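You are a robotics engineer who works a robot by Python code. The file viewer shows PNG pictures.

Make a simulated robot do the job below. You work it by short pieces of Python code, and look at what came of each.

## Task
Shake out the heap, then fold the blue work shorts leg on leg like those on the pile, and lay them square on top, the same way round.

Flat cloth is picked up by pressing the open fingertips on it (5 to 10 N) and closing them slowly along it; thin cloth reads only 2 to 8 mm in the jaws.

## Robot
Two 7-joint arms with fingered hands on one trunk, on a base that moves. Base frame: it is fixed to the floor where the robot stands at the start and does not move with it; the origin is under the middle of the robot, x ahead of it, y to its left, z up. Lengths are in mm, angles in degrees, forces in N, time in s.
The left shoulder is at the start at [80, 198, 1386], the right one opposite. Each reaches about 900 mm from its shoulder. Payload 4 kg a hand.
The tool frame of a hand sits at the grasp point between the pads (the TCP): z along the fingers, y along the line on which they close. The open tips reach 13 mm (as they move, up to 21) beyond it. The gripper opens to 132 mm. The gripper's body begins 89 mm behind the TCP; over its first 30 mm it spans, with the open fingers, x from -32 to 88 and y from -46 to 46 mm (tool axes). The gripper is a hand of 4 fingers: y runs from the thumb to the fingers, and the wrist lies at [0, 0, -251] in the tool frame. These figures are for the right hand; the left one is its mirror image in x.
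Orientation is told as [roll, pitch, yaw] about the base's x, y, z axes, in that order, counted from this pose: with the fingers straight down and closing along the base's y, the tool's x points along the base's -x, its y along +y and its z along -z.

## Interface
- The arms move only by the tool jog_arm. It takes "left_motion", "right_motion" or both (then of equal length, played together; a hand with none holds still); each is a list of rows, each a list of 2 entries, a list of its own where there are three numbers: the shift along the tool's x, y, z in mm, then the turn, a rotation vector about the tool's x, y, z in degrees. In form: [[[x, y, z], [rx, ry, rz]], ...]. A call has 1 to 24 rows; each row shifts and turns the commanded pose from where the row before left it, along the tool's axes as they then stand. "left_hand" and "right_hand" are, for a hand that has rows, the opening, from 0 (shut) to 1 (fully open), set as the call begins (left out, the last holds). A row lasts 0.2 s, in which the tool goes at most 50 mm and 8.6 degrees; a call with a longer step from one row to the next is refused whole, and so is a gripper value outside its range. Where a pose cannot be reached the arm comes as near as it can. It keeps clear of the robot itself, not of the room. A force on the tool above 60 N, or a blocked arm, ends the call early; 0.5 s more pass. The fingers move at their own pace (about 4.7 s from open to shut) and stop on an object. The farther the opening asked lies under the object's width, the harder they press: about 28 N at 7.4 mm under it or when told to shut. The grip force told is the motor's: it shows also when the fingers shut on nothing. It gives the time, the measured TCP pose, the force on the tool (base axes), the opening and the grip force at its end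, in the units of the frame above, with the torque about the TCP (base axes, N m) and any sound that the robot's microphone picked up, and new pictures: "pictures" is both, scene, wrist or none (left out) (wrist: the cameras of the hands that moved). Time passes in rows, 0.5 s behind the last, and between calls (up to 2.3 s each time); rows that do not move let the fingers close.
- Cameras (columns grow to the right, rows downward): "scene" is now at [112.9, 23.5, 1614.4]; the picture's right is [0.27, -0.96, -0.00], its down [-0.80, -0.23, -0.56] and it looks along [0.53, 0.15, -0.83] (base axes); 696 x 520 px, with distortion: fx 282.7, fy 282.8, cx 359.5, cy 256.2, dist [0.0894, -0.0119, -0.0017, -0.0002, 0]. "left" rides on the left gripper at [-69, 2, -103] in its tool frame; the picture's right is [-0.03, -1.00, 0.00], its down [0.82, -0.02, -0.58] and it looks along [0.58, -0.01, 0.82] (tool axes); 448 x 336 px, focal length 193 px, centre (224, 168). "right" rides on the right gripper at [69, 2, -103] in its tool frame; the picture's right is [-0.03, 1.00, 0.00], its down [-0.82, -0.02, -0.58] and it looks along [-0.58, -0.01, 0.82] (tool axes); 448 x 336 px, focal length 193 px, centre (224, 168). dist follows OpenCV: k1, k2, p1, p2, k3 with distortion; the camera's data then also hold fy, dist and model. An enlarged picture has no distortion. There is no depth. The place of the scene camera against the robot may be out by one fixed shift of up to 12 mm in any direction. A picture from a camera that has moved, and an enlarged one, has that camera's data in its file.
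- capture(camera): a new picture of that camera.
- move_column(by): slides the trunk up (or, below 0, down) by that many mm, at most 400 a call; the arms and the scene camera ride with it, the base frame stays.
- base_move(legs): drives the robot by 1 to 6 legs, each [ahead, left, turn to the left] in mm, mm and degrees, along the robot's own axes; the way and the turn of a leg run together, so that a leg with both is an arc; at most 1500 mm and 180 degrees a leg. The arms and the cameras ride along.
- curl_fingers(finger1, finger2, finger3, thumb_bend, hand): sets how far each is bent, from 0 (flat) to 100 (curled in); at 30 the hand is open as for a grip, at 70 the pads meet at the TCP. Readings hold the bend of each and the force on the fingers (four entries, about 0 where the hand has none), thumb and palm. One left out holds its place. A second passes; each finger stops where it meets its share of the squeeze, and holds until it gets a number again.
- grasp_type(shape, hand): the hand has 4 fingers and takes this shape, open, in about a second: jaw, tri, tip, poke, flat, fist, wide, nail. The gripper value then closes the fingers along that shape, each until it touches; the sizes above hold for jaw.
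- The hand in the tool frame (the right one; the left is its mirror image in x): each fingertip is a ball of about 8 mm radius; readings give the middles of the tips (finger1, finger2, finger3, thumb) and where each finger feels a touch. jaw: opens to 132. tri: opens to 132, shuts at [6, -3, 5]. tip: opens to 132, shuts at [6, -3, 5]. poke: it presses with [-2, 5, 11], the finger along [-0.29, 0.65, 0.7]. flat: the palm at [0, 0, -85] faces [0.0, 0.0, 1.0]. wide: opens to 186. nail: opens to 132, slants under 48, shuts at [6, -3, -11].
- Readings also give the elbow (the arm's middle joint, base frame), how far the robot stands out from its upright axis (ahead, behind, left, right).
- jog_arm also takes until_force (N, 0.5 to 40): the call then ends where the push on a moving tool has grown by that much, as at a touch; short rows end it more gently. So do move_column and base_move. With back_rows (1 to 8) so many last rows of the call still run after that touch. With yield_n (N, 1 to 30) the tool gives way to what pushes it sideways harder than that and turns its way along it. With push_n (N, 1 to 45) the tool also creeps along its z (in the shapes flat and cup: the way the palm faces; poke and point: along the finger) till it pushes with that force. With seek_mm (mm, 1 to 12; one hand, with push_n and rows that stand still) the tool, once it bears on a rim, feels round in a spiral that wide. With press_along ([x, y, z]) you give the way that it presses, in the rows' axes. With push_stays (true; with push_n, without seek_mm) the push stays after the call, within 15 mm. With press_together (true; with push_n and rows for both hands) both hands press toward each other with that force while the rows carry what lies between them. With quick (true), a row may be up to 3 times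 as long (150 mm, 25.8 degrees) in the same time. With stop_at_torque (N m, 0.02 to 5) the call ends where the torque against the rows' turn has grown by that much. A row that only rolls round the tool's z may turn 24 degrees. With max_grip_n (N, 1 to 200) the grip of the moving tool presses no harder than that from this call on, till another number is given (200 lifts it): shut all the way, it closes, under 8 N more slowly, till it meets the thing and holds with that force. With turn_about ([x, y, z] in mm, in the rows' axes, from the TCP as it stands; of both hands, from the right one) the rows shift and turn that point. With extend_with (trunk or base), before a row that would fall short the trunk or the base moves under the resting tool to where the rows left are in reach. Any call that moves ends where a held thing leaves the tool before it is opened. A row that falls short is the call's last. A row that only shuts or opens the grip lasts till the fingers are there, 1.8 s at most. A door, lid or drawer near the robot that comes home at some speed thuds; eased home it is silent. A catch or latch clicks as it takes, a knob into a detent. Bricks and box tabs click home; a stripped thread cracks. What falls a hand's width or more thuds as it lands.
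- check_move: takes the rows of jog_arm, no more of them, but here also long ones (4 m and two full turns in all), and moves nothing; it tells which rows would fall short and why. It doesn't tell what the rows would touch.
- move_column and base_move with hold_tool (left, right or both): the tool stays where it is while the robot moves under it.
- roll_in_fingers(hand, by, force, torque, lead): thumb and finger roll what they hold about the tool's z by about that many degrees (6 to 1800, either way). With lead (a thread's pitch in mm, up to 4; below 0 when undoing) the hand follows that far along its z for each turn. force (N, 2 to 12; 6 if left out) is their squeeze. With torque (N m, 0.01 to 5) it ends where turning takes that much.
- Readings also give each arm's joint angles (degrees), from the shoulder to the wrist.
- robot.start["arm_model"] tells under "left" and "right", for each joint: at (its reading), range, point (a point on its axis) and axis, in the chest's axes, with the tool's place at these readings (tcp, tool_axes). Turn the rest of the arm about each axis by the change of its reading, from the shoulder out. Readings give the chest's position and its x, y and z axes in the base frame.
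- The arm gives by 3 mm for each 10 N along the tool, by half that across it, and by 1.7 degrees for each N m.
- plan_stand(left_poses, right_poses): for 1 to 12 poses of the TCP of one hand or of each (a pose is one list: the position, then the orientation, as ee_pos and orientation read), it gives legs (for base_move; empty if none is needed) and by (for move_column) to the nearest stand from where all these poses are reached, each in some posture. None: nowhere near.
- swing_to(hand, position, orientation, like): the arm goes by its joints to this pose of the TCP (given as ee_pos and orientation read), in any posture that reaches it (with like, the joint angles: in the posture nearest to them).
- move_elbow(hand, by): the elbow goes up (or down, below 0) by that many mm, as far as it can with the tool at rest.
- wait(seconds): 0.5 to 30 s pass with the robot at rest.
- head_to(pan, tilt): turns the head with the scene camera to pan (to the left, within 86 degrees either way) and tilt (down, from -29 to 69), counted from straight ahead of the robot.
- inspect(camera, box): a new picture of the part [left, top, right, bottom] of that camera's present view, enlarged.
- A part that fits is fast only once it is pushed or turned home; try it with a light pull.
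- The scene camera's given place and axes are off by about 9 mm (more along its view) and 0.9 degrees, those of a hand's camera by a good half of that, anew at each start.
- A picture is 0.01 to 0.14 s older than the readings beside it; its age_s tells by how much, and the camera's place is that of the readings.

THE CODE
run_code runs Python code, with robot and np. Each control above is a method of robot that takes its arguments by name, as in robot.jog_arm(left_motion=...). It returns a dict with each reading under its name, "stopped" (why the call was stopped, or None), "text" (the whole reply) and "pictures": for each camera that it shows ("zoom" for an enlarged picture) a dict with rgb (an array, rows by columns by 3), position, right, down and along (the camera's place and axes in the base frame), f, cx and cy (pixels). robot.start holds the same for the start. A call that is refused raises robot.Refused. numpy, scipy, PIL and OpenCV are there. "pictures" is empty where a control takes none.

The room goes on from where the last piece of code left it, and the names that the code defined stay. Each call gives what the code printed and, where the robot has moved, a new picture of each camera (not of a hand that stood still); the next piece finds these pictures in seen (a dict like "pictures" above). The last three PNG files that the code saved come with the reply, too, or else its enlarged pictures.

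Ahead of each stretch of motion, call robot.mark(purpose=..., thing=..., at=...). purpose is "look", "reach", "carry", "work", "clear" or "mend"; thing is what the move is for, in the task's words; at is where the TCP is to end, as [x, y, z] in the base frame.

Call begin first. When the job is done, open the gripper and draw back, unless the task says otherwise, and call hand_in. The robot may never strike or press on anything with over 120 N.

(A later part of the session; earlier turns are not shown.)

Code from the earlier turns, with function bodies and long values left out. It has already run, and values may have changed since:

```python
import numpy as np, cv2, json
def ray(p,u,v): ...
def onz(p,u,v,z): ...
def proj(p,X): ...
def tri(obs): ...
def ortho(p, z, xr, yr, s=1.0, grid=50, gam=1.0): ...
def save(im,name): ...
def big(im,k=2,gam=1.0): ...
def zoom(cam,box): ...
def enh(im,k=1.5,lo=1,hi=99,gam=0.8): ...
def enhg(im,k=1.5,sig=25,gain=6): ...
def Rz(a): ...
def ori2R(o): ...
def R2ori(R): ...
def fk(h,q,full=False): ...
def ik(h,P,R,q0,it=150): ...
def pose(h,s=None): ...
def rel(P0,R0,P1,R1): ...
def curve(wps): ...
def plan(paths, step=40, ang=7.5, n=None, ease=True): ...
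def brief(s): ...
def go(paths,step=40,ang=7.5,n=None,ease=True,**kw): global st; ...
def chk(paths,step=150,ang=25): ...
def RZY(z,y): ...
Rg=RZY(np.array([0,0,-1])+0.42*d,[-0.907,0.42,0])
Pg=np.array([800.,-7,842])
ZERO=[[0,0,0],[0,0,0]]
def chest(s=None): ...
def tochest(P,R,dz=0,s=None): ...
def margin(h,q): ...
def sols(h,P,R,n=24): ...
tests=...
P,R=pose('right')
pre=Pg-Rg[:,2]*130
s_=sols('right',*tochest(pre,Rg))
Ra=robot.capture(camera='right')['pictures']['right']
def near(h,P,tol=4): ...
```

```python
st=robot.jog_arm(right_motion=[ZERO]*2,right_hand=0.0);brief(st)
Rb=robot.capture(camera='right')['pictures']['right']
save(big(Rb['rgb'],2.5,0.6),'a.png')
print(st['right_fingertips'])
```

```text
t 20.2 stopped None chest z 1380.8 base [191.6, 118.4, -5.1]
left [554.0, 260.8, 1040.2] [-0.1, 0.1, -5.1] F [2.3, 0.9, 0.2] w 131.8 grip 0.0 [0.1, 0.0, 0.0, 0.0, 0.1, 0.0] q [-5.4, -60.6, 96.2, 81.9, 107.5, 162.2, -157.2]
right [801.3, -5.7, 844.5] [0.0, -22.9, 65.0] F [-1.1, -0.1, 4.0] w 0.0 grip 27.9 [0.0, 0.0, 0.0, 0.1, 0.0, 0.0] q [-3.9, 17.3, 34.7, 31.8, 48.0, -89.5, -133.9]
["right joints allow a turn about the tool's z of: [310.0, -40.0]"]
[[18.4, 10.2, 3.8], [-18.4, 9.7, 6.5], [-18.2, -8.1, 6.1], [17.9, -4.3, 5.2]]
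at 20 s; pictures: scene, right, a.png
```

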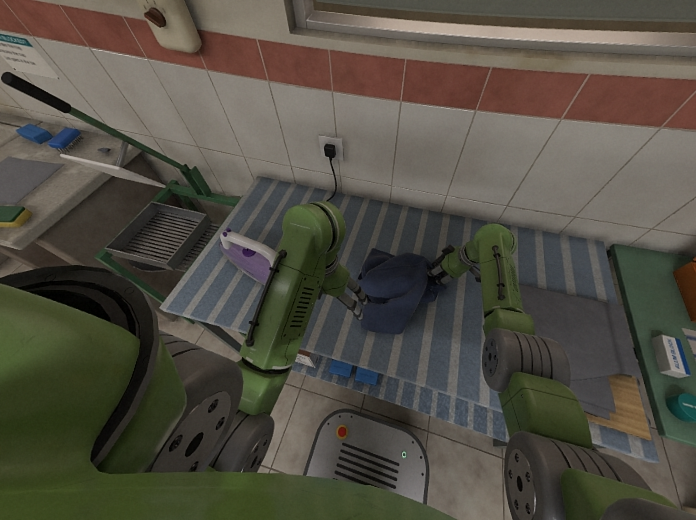

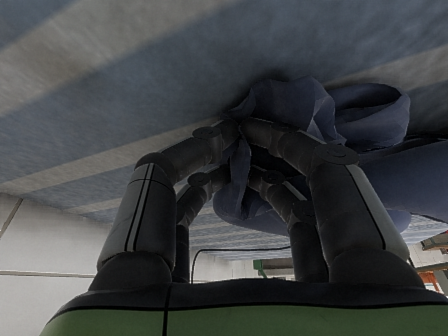

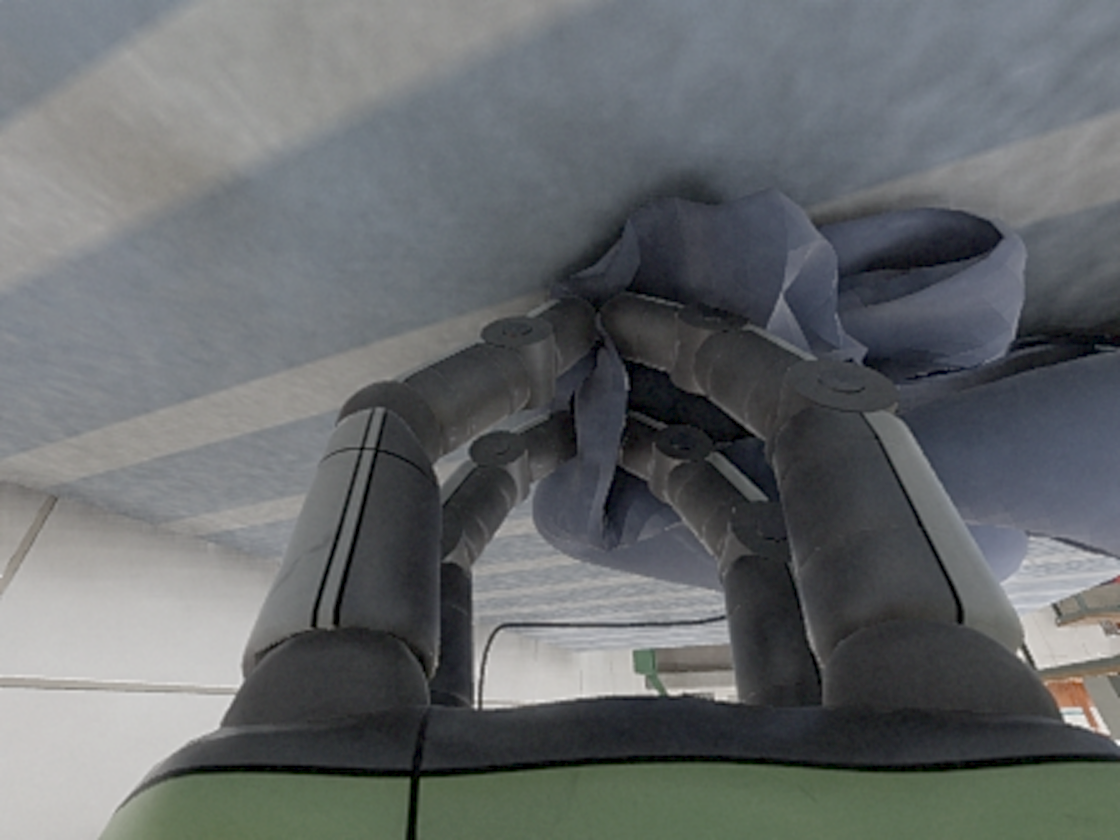

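```python
W1=(np.array([790.,10,1050]),RZY([0.3,0.45,-0.85],[-0.5,0.85,0.2]))
W2=(np.array([770.,35,1260]),RZY([0.5,0.55,-0.65],[0.2,0.7,0.6]))
W3=(np.array([750.,50,1470]),RZY([0.62,0.62,-0.42],[0.6,-0.05,0.6]))
print(W3[1].round(2))
r=chk({'right':[W1,W2,W3]})
print(r.keys())
```

```text
[[-0.43  0.64  0.64]
 [ 0.76 -0.13  0.64]
 [ 0.49  0.76 -0.43]]
every row is in reach
right fingertips at the last pose, as now bent (base frame): [[752.0, 66.0, 1483.0], [768.0, 40.0, 1464.0], [756.0, 42.0, 1451.0], [743.0, 68.0, 1472.0]]
dict_keys(['stopped', 'text', 'every row is in reach', 'right fingertips at the last pose, as now bent (base frame)', 'pictures'])
at 22 s; pictures: scene
```

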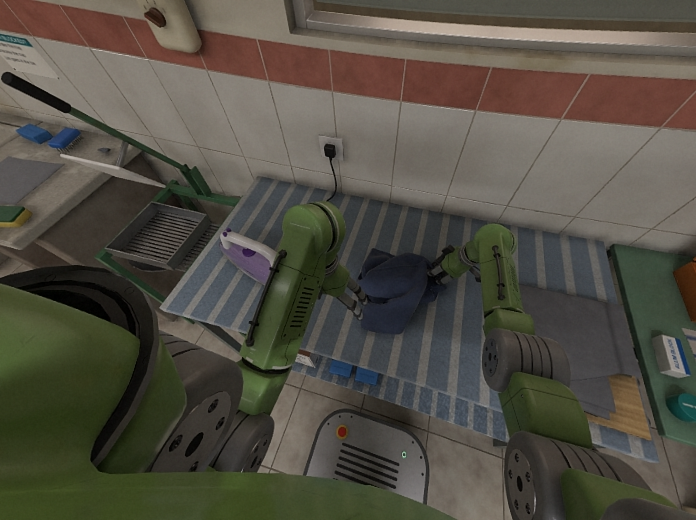

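```python
robot.mark(purpose='work',thing='blue work shorts (lift to shake out)',at=W3[0].tolist())
go({'right':[W1,W2,W3]},step=38,ang=8)
```

```text
t 26.9 stopped None chest z 1386.3 base [191.6, 118.4, -5.1]
left [554.3, 260.8, 1040.0] [-0.1, 0.2, -5.1] F [1.6, 0.0, -1.0] w 131.8 grip 0.1 [0.0, 0.0, 0.0, 0.0, 0.0, 0.1] q [-5.4, -59.9, 94.6, 82.5, 108.8, 160.8, -155.9]
right [750.5, 50.9, 1467.9] [60.0, 29.1, -60.9] F [0.1, -2.1, -5.7] w 0.0 grip 27.9 [0.0, 0.0, 0.1, 0.0, 0.0, 0.0] q [-0.8, 17.9, 84.7, 59.9, 91.8, -130.7, 66.6]
["right joints allow a turn about the tool's z of: [110.0, -280.0]"]
at 27 s; pictures: scene, right
```

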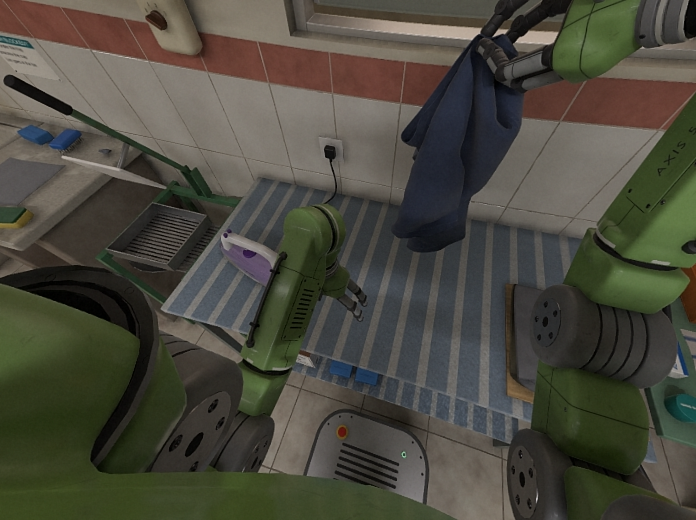

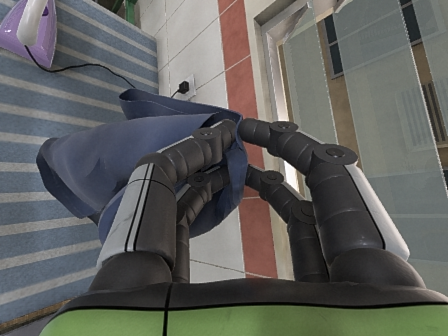

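```python
S2=robot.capture(camera='scene')['pictures']['scene'];R3=robot.capture(camera='right')['pictures']['right']
Za=zoom('scene',[380,20,540,150]);save(enh(Za['rgb'],1.7,0.5,70),'a.png')
Zb=zoom('scene',[370,130,530,260]);save(enh(Zb['rgb'],1.7,0.5,70),'b.png')
Zc=zoom('right',[25,75,265,245]);save(enh(Zc['rgb'],2.8,0.5,80),'c.png')
```

```text
at 30 s; pictures: a.png, b.png, c.png
```

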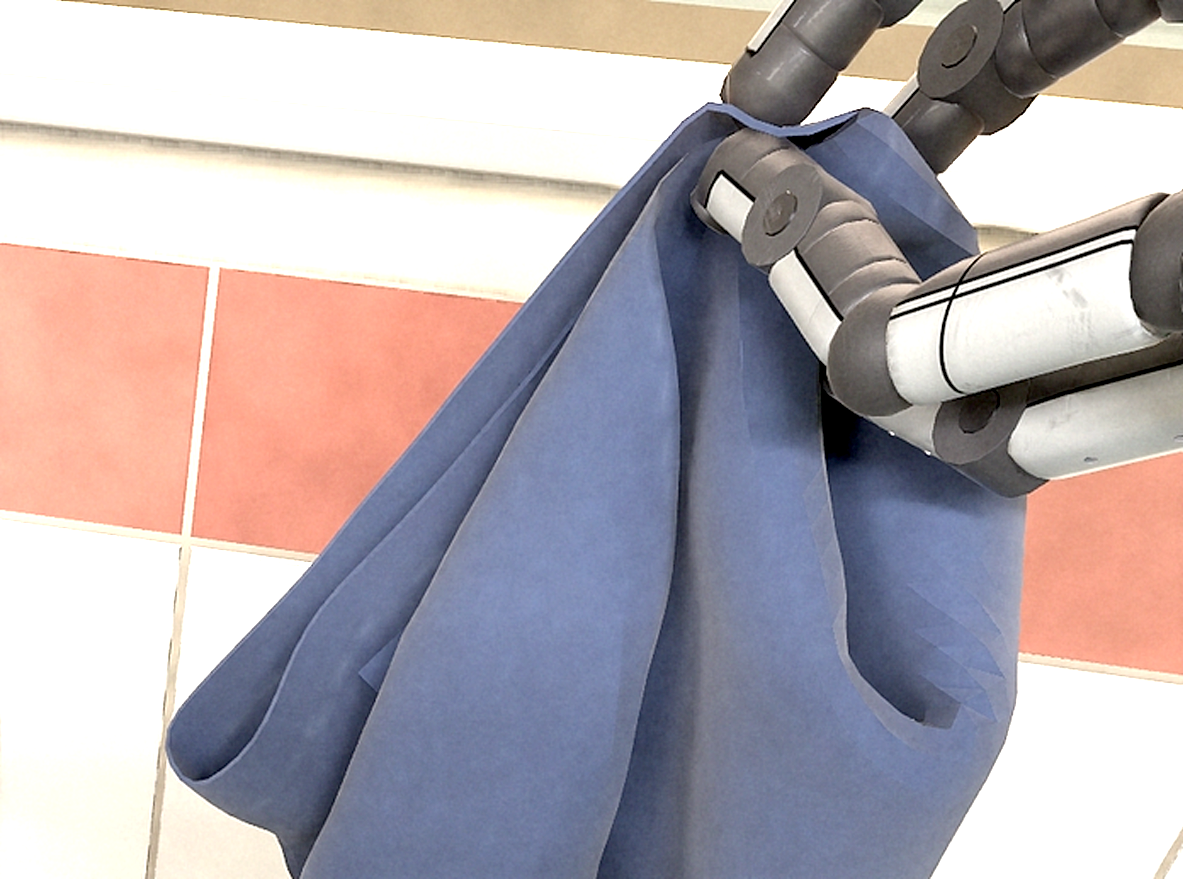

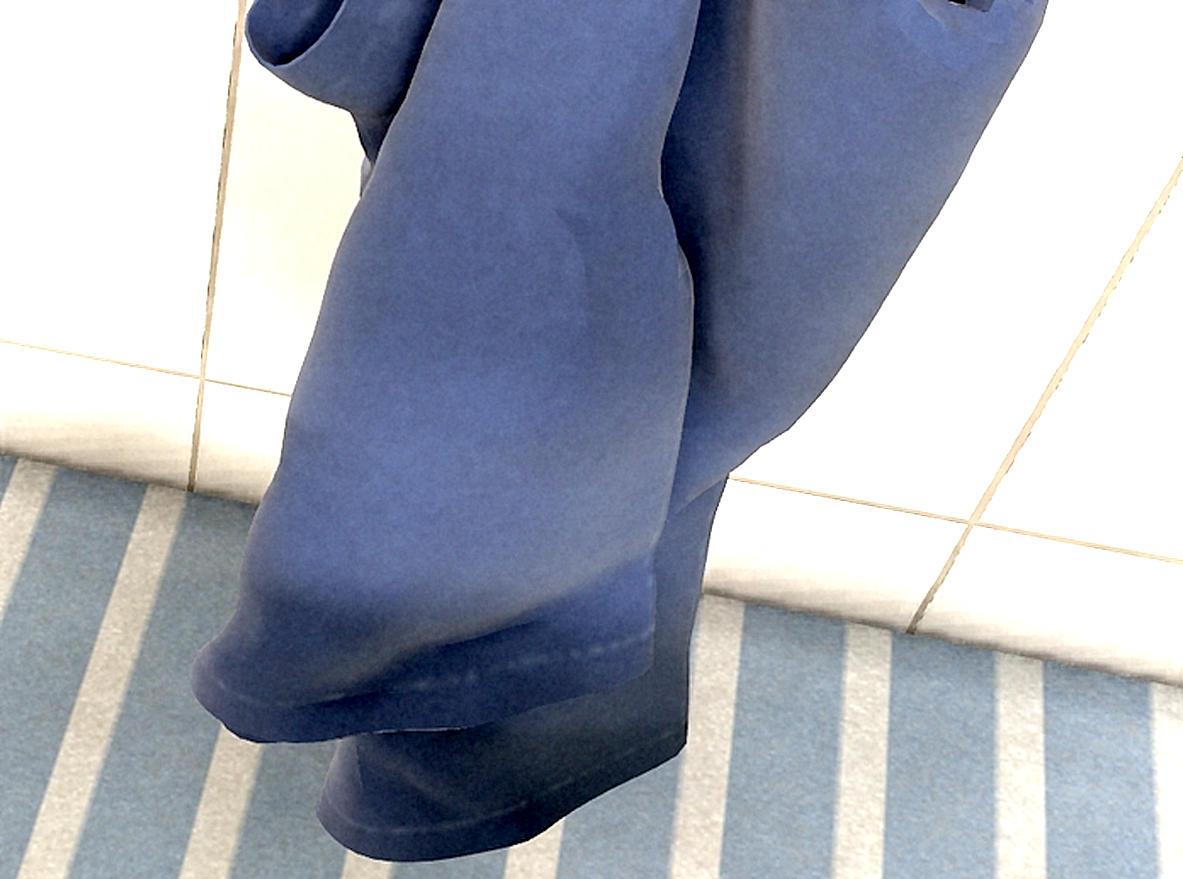

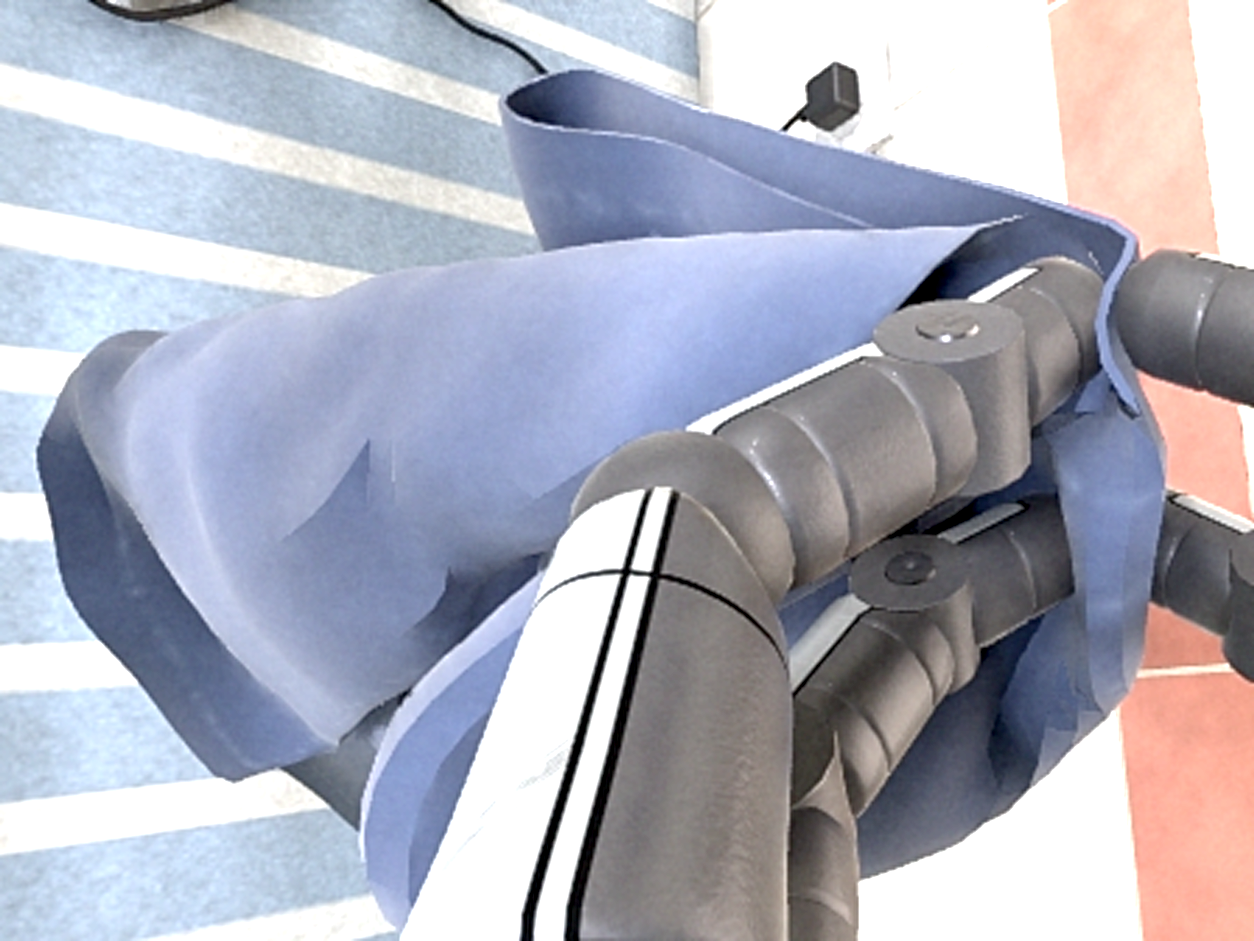

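```python
print('loop',tri([(Za,170/1.7,752/1.7),(Zc,503/2.8,105/2.8)]))
print('top',tri([(Za,712/1.7,104/1.7),(Zc,1133/2.8,238/2.8)]))
print('corner',tri([(Za,862/1.7,112/1.7),(Zc,1137/2.8,412/2.8)]))
print('hem a',tri([(Zb,652/1.7,668/1.7),(Zc,232/2.8,780/2.8)]))
print('hem b',tri([(Zb,195/1.7,680/1.7),(Zc,140/2.8,332/2.8)]))
Zd=zoom('scene',[445,25,525,95]);save(enh(Zd['rgb'],1.7,0.5,75),'a.png')
Ze=zoom('scene',[392,85,462,165]);save(enh(Ze['rgb'],1.7,0.5,60),'b.png')
Zf=zoom('right',[170,95,260,165]);save(enh(Zf['rgb'],2.8,0.5,80),'c.png')
```

```text
loop (array([ 747.48789778,  155.65723209, 1331.00836761]), [4.8455931867692765, 4.845593186768933])
top (array([ 759.63310713,   75.38832962, 1469.65046153]), [11.263189659025834, 11.263189659025766])
corner (array([ 756.79228685,   51.42130679, 1469.57756526]), [10.765778289780613, 10.765778289780704])
hem a (array([ 724.31524493,    9.96066743, 1144.7450472 ]), [7.828971680140163, 7.828971680140085])
hem b (array([ 710.05443162,  151.80428659, 1130.16579997]), [12.252000189531437, 12.252000189531426])
at 34 s; pictures: a.png, b.png, c.png
```

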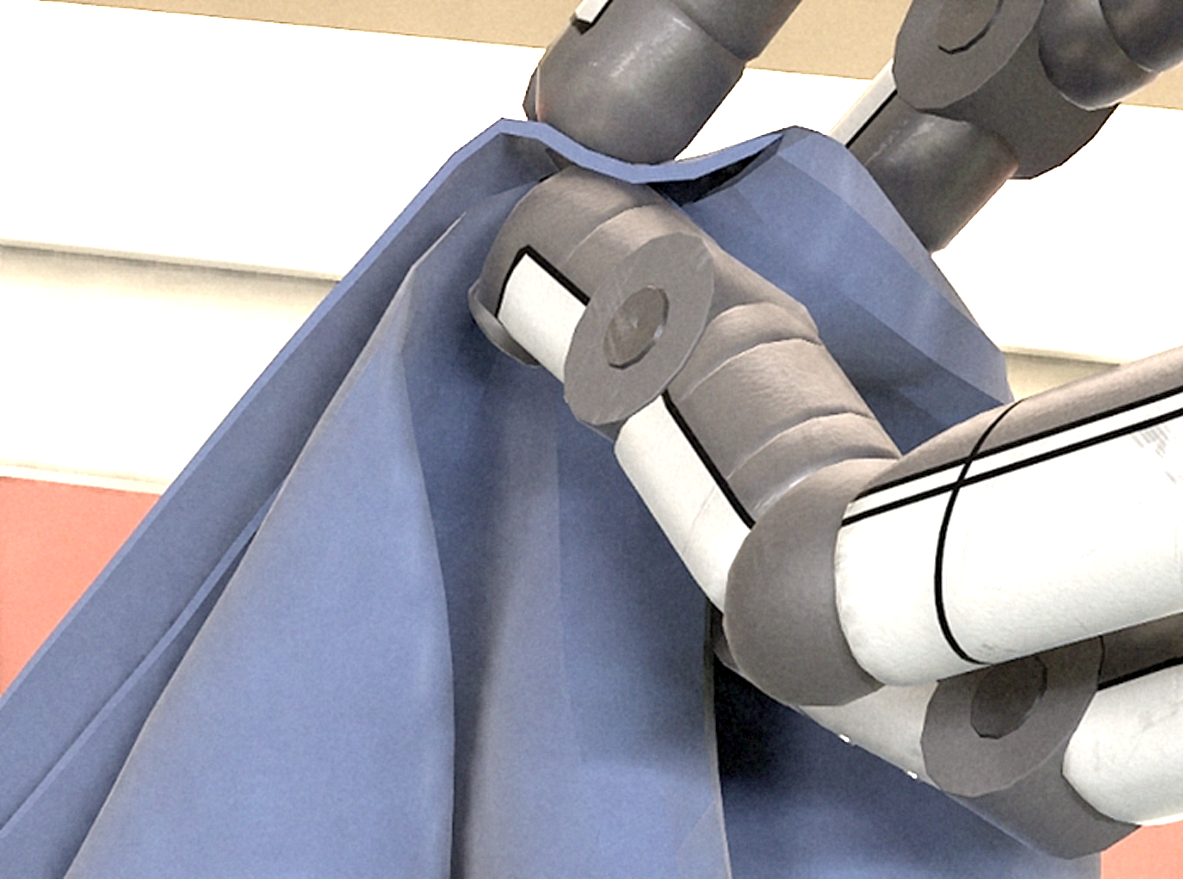

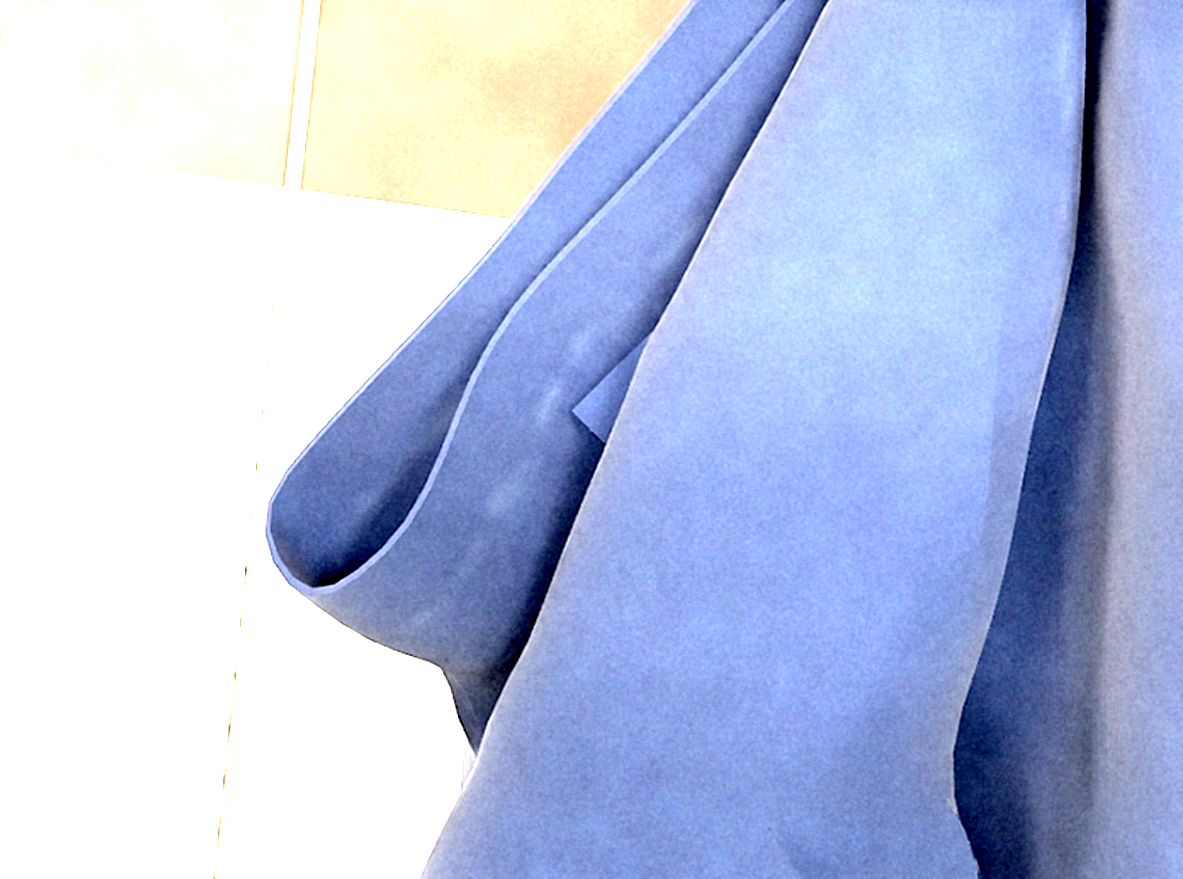

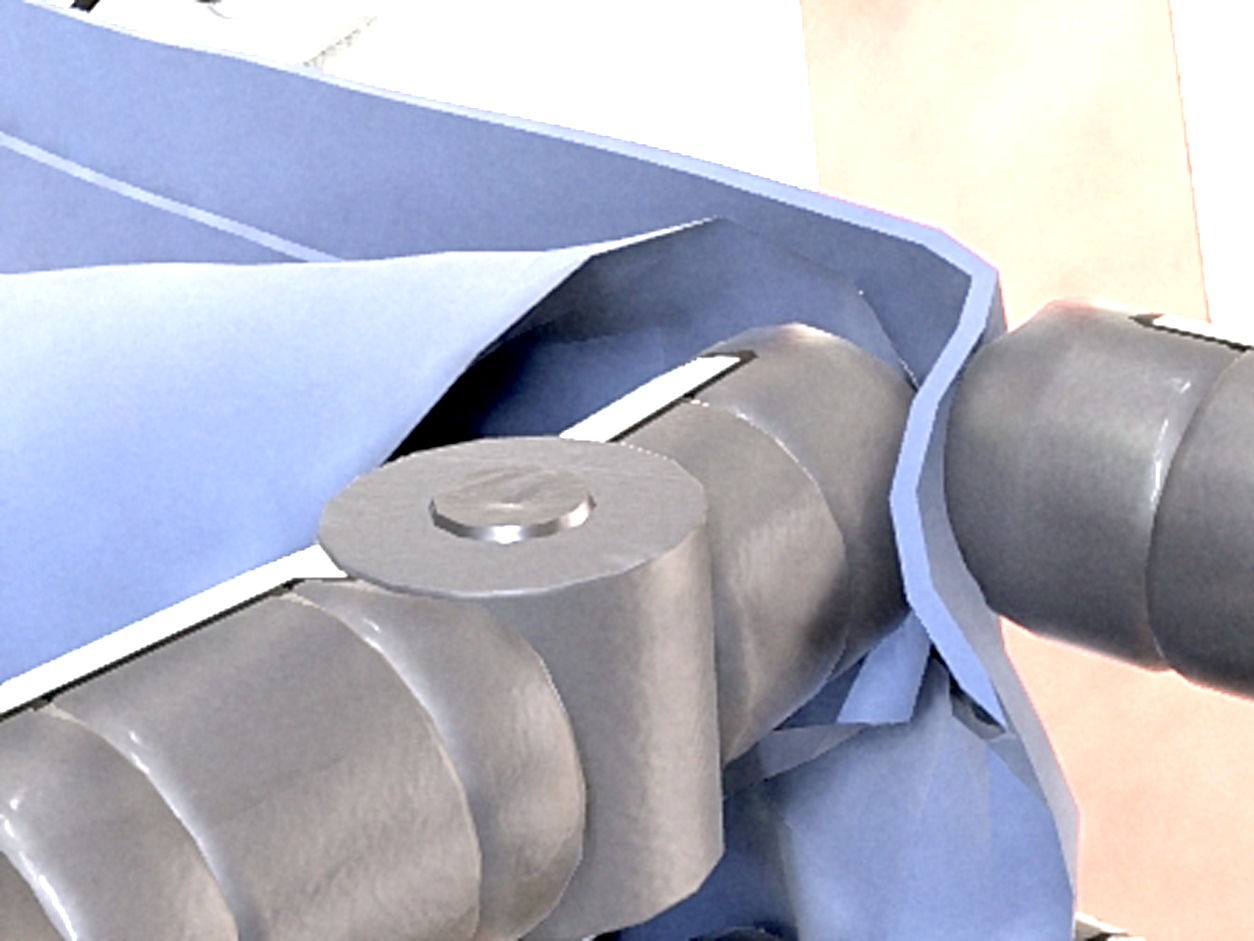

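```python
def RZX(z,x):
    z=np.array(z,float);z/=np.linalg.norm(z);x=np.array(x,float);x=x-z*(x@z);x/=np.linalg.norm(x)
    return np.stack([x,np.cross(z,x),z],1)
RL=RZX([0.3,-0.85,-0.42],[-0.06,0.52,-0.85])
PL=np.array([752.,120,1385])-RL[:,2]*190
s_=sols('left',*tochest(PL,RL));print(PL,RL.round(2),s_)
print(sols('left',*tochest(PL+RL[:,2]*200,RL)))
```

```text
[ 694.68099179  282.40385661 1465.2466115 ] [[-0.03  0.95  0.3 ]
 [ 0.43  0.28 -0.85]
 [-0.9   0.11 -0.42]] {-1: (6, [35, 18, 95, 37, 154, -158, 119]), 1: (2, [35, 21, 86, 47, -162, 159, 164])}
{-1: (41, [8, 2, 94, 45, 104, -123, 88])}
at 34 s; pictures: none, as the robot has not moved
```

```python
RL=RZX([0.48,-0.8,-0.36],[-0.06,0.52,-0.85])
PL=np.array([752.,125,1378])-RL[:,2]*160
s_=sols('left',*tochest(PL,RL));print(PL,RL.round(2),s_)
robot.mark(purpose='reach',thing='blue work shorts (waistband)',at=[752,115,1372])
try:
    st=robot.swing_to(hand='left',position=PL.tolist(),orientation=R2ori(RL).tolist(),like=s_[-1][1]);brief(st)
except robot.Refused as e: print('refused',e)
```

```text
[ 675.2  253.  1435.6] [[ 0.01  0.88  0.48]
 [ 0.41  0.43 -0.8 ]
 [-0.91  0.2  -0.36]] {-1: (24, [34, -4, 95, 68, 134, -140, 108]), 1: (4, [34, 18, 61, 93, -152, 143, -168])}
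t 41.1 stopped None chest z 1383.8 base [191.6, 118.4, -5.1]
left [675.5, 252.6, 1435.8] [29.5, -65.6, -90.9] F [3.6, 0.0, -1.7] w 131.8 grip 0.0 [0.0, 0.0, 0.0, 0.0, 0.0, 0.0] q [33.8, 1.2, 87.2, 74.1, 135.8, -140.8, 113.2]
right [751.3, 51.5, 1467.9] [60.0, 29.4, -60.7] F [-1.1, -1.9, -3.7] w 0.0 grip 27.8 [0.0, 0.1, 0.0, 0.1, 0.0, 0.1] q [-0.7, 18.1, 85.5, 58.8, 91.9, -130.3, 66.4]
at 41 s; pictures: scene, left
```

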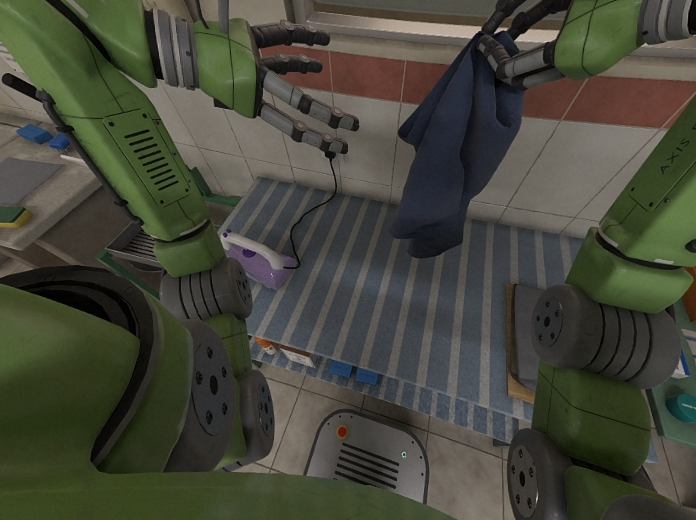

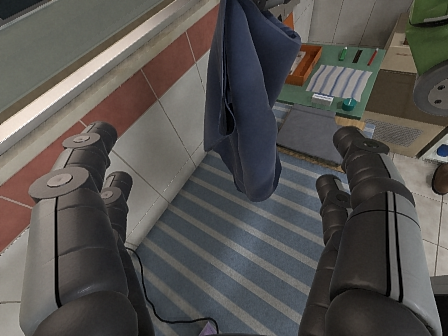

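```python
L2=robot.capture(camera='left')['pictures']['left'];R4=robot.capture(camera='right')['pictures']['right'];S3=robot.capture(camera='scene')['pictures']['scene']
Zg=zoom('left',[180,0,310,105]);save(enh(Zg['rgb'],2.7,0.5,80),'a.png')
Zh=zoom('left',[175,85,315,205]);save(enh(Zh['rgb'],2.7,0.5,75),'b.png')
Zi=zoom('right',[100,70,260,150]);save(enh(Zi['rgb'],2.7,0.5,80),'c.png')
```

```text
at 41 s; pictures: a.png, b.png, c.png
```

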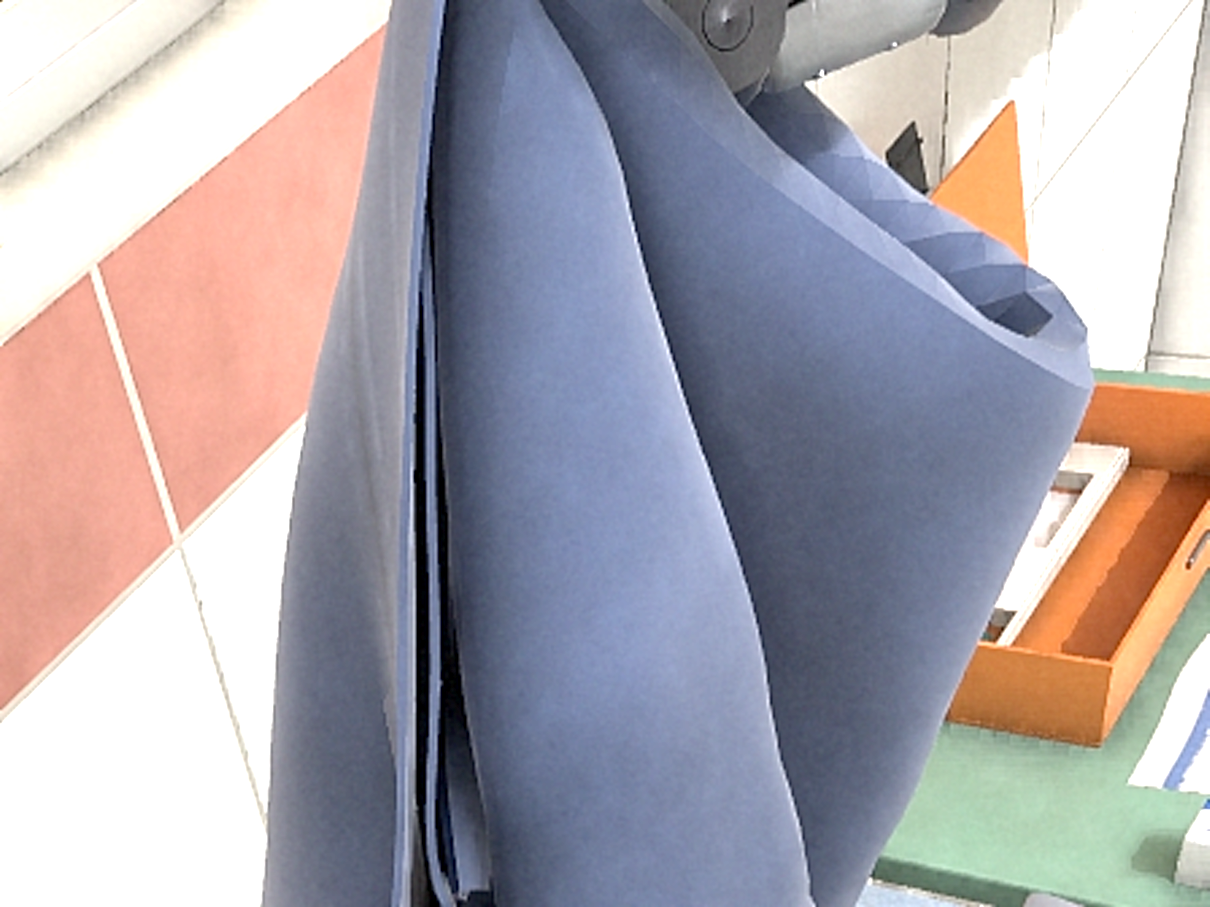

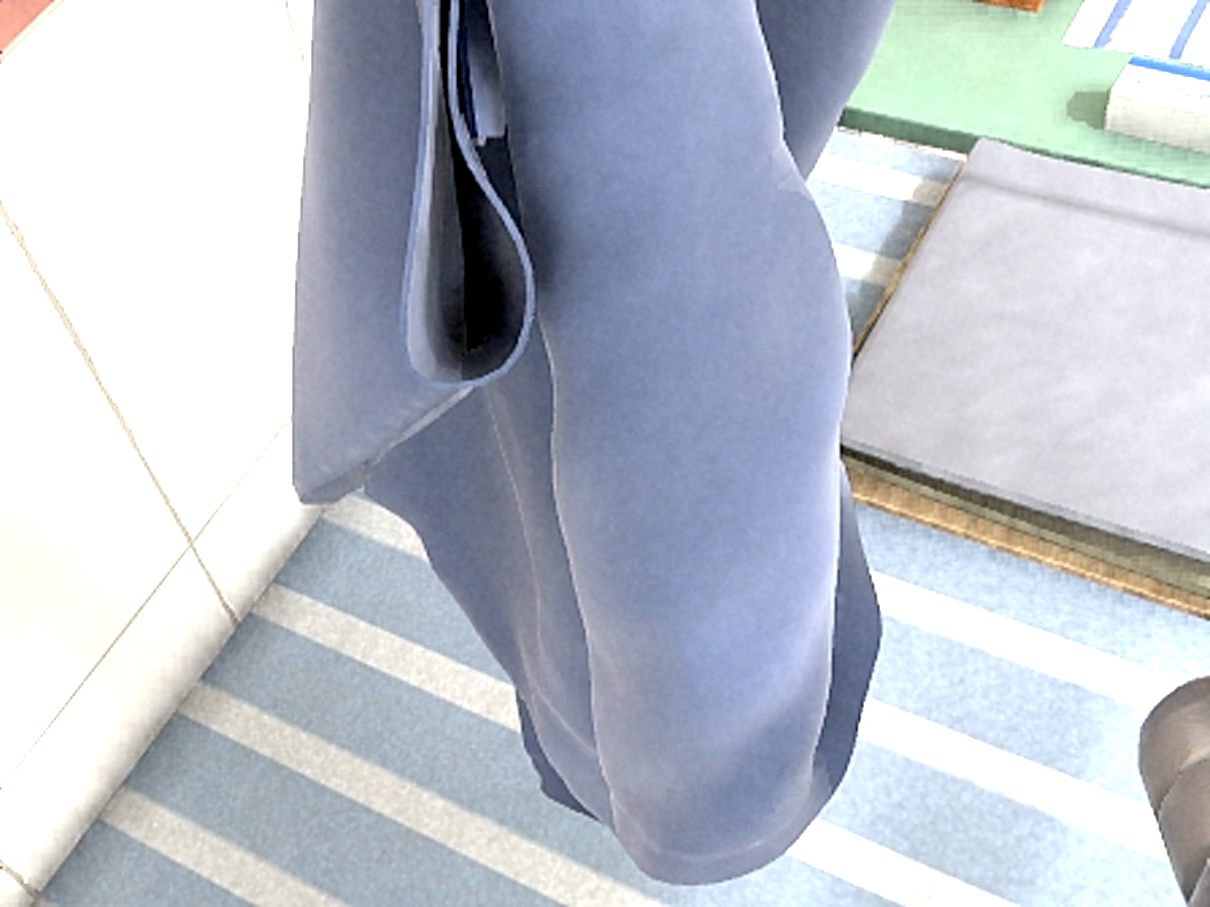

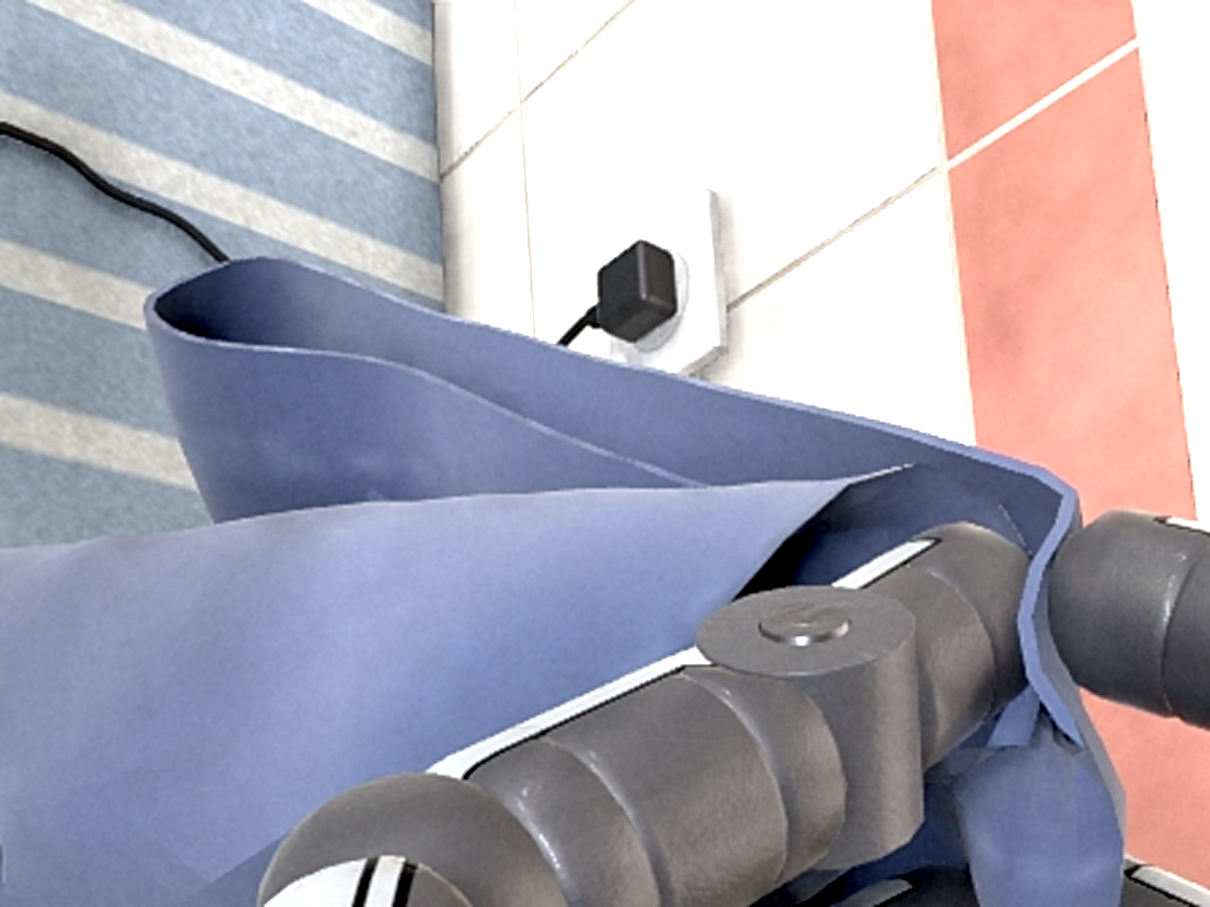

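```python
def polyrays(p,pts,k,n=200):
    pts=np.array(pts,float)/k;s=np.r_[0,np.cumsum(np.linalg.norm(np.diff(pts,axis=0),axis=1))]
    t=np.linspace(0,s[-1],n);return np.stack([np.interp(t,s,pts[:,0]),np.interp(t,s,pts[:,1])],1)
def match(p1,uv,p2,poly):
    best=None
    for u,v in poly:
        X,e=tri([(p1,uv[0],uv[1]),(p2,u,v)])
        if best is None or e[0]<best[1]: best=(X,e[0])
    return best[0].round(1),round(best[1],2)
out=polyrays(Zi,[(147,305),(160,288),(230,261),(280,259),(440,315),(700,380),(900,428),(1045,470)],2.7)
ret=polyrays(Zi,[(147,305),(165,330),(215,342),(330,352),(400,365),(530,420),(700,485)],2.7)
print(tri([(Zh,470/2.7,383/2.7),(Zi,147/2.7,305/2.7)]))
for uv in [(430,378),(405,330),(412,250),(425,150),(430,50)]: print('out',uv,match(Zh,np.array(uv)/2.7,Zi,out))
for uv in [(510,360),(533,290),(505,210),(460,130),(452,50)]: print('ret',uv,match(Zh,np.array(uv)/2.7,Zi,ret))
P,R=pose('left');tips=np.array(st['left_fingertips']);print(tips,proj(L2,P+tips@R.T))
Zj=zoom('scene',[392,85,462,165]);save(enh(Zj['rgb'],1.7,0.5,60),'b.png')
im=big(L2['rgb'],2.5,0.6)
for u,v in proj(L2,P+tips@R.T): cv2.circle(im,(int(u*2.5+1),int(v*2.5+1)),3,(255,0,0),-1)
save(im,'a.png')
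```

```text
(array([ 742.20782429,  155.30765989, 1338.79504849]), [3.3825884520685006, 3.382588452068593])
out (430, 378) (array([ 746.3,  157.2, 1338.7]), 0.06)
out (405, 330) (array([ 748.9,  157.1, 1350.4]), 0.05)
out (412, 250) (array([ 747.1,  151.4, 1364.9]), 0.1)
out (425, 150) (array([ 745. ,  143.7, 1380.4]), 0.05)
out (430, 50) (array([ 745.8,  135.2, 1393.3]), 0.11)
ret (510, 360) (array([ 737.3,  151.5, 1344.2]), 5.82)
ret (533, 290) (array([ 733.1,  145. , 1356.1]), 5.01)
ret (505, 210) (array([ 734.1,  140.2, 1367.1]), 0.01)
ret (460, 130) (array([ 744.3,  133.6, 1376.6]), 0.05)
ret (452, 50) (array([ 746.1,  128.4, 1388.3]), 0.06)
[[-17.4  74.3   5.4]
 [ 17.6  74.1   4.5]
 [ 18.8 -74.    4.3]
 [-17.6 -73.4   5.1]] [[100.5948742  132.46498672]
 [117.27604256 178.69632813]
 [324.77723169 184.04064593]
 [342.51542469 137.71136093]]
at 41 s; pictures: b.png, a.png
```

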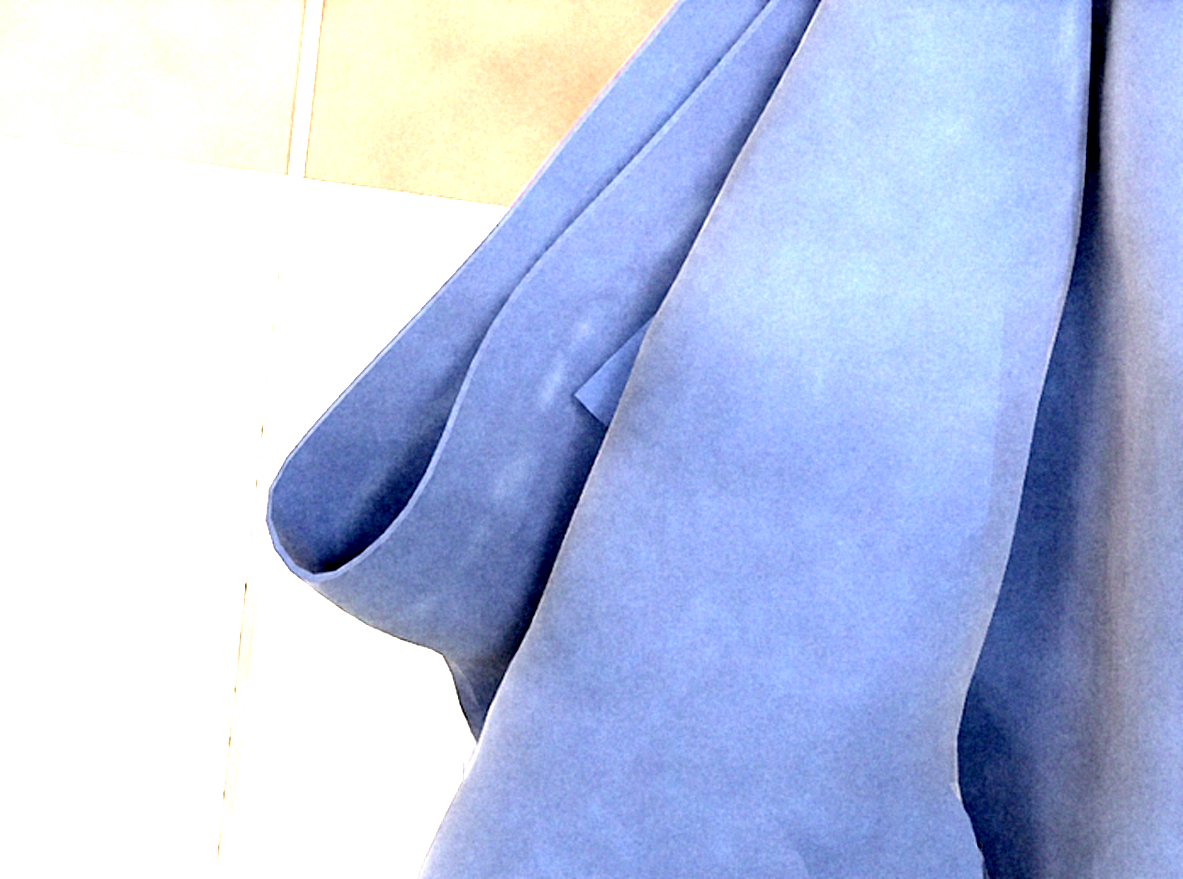

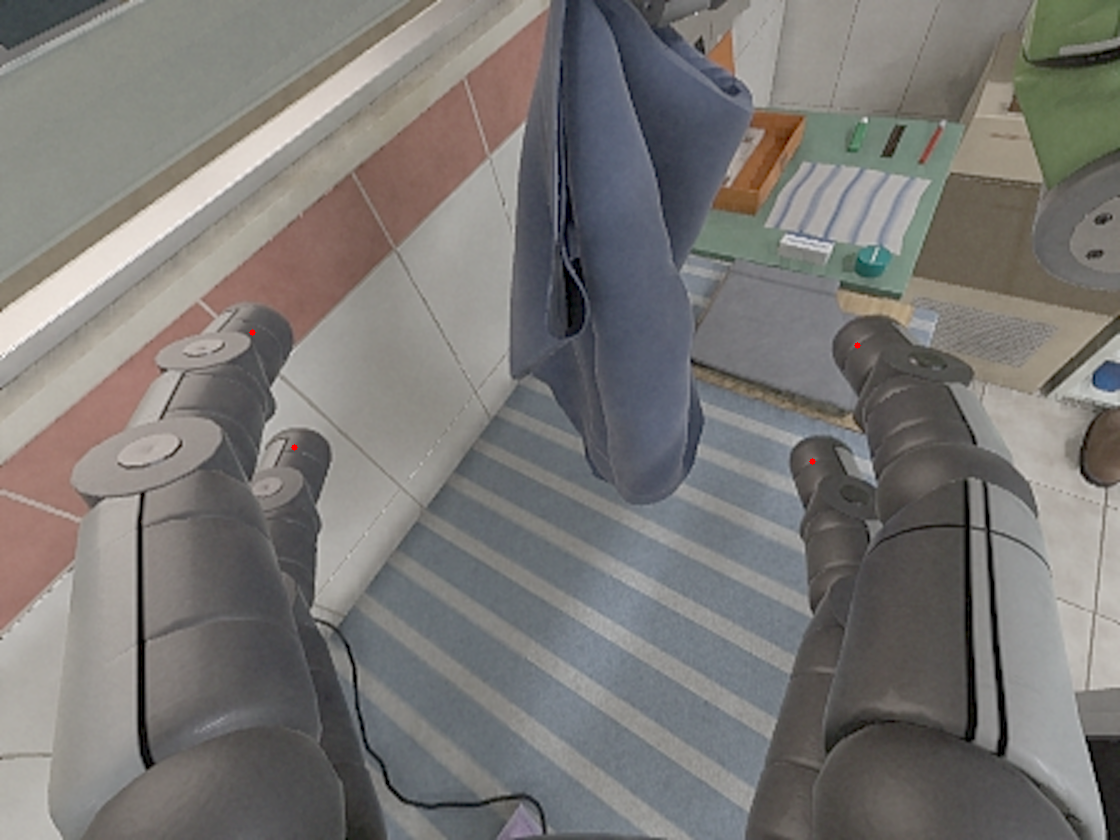

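```python
LC=np.array([741.,151,1357])
PLg=LC+RL@np.array([18,21,9])
robot.mark(purpose='reach',thing='blue work shorts (waistband)',at=PLg.tolist())
go({'left':[(PLg-RL[:,2]*42,RL)]},n=17,left_hand=0.2)
L3=robot.capture(camera='left')['pictures']['left']
Zk=zoom('left',[165,50,295,190]);im=enh(Zk['rgb'],2.7,0.5,80)
P,R=pose('left');tips=np.array(st['left_fingertips']);print(tips)
for dz in (0,14,28,42):
  for u,v in proj(Zk,P+(tips+[0,0,dz])@R.T): cv2.circle(im,(int(u*2.7),int(v*2.7)),4,(255,0,0),-1)
u,v=proj(Zk,LC)[0];cv2.circle(im,(int(u*2.7),int(v*2.7)),5,(0,255,0),-1)
save(im,'a.png')
Zl=zoom('right',[70,50,260,170]);save(enh(Zl['rgb'],2.7,0.5,80),'b.png')
```

```text
t 45.0 stopped None chest z 1383.7 base [191.6, 118.4, -5.1]
left [743.4, 193.2, 1356.5] [29.5, -65.5, -90.9] F [0.9, 0.3, -2.0] w 25.1 grip 0.1 [0.0, 0.0, 0.1, 0.1, 0.1, 0.0] q [19.5, -1.7, 72.8, 81.0, 110.2, -126.1, 94.6]
right [751.2, 51.1, 1467.9] [60.0, 29.4, -60.7] F [-1.0, -1.9, -3.6] w 0.0 grip 27.6 [0.0, 0.0, 0.1, 0.0, 0.1, 0.0] q [-0.7, 18.0, 85.5, 58.8, 91.9, -130.4, 66.5]
["left joints allow a turn about the tool's z of: [290.0, -90.0]"]
[[-18.1  21.5   4.6]
 [ 18.3  20.8   5.5]
 [ 18.6 -21.1   5.5]
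 [-17.6 -21.1   5.2]]
at 45 s; pictures: scene, left, a.png, b.png
```

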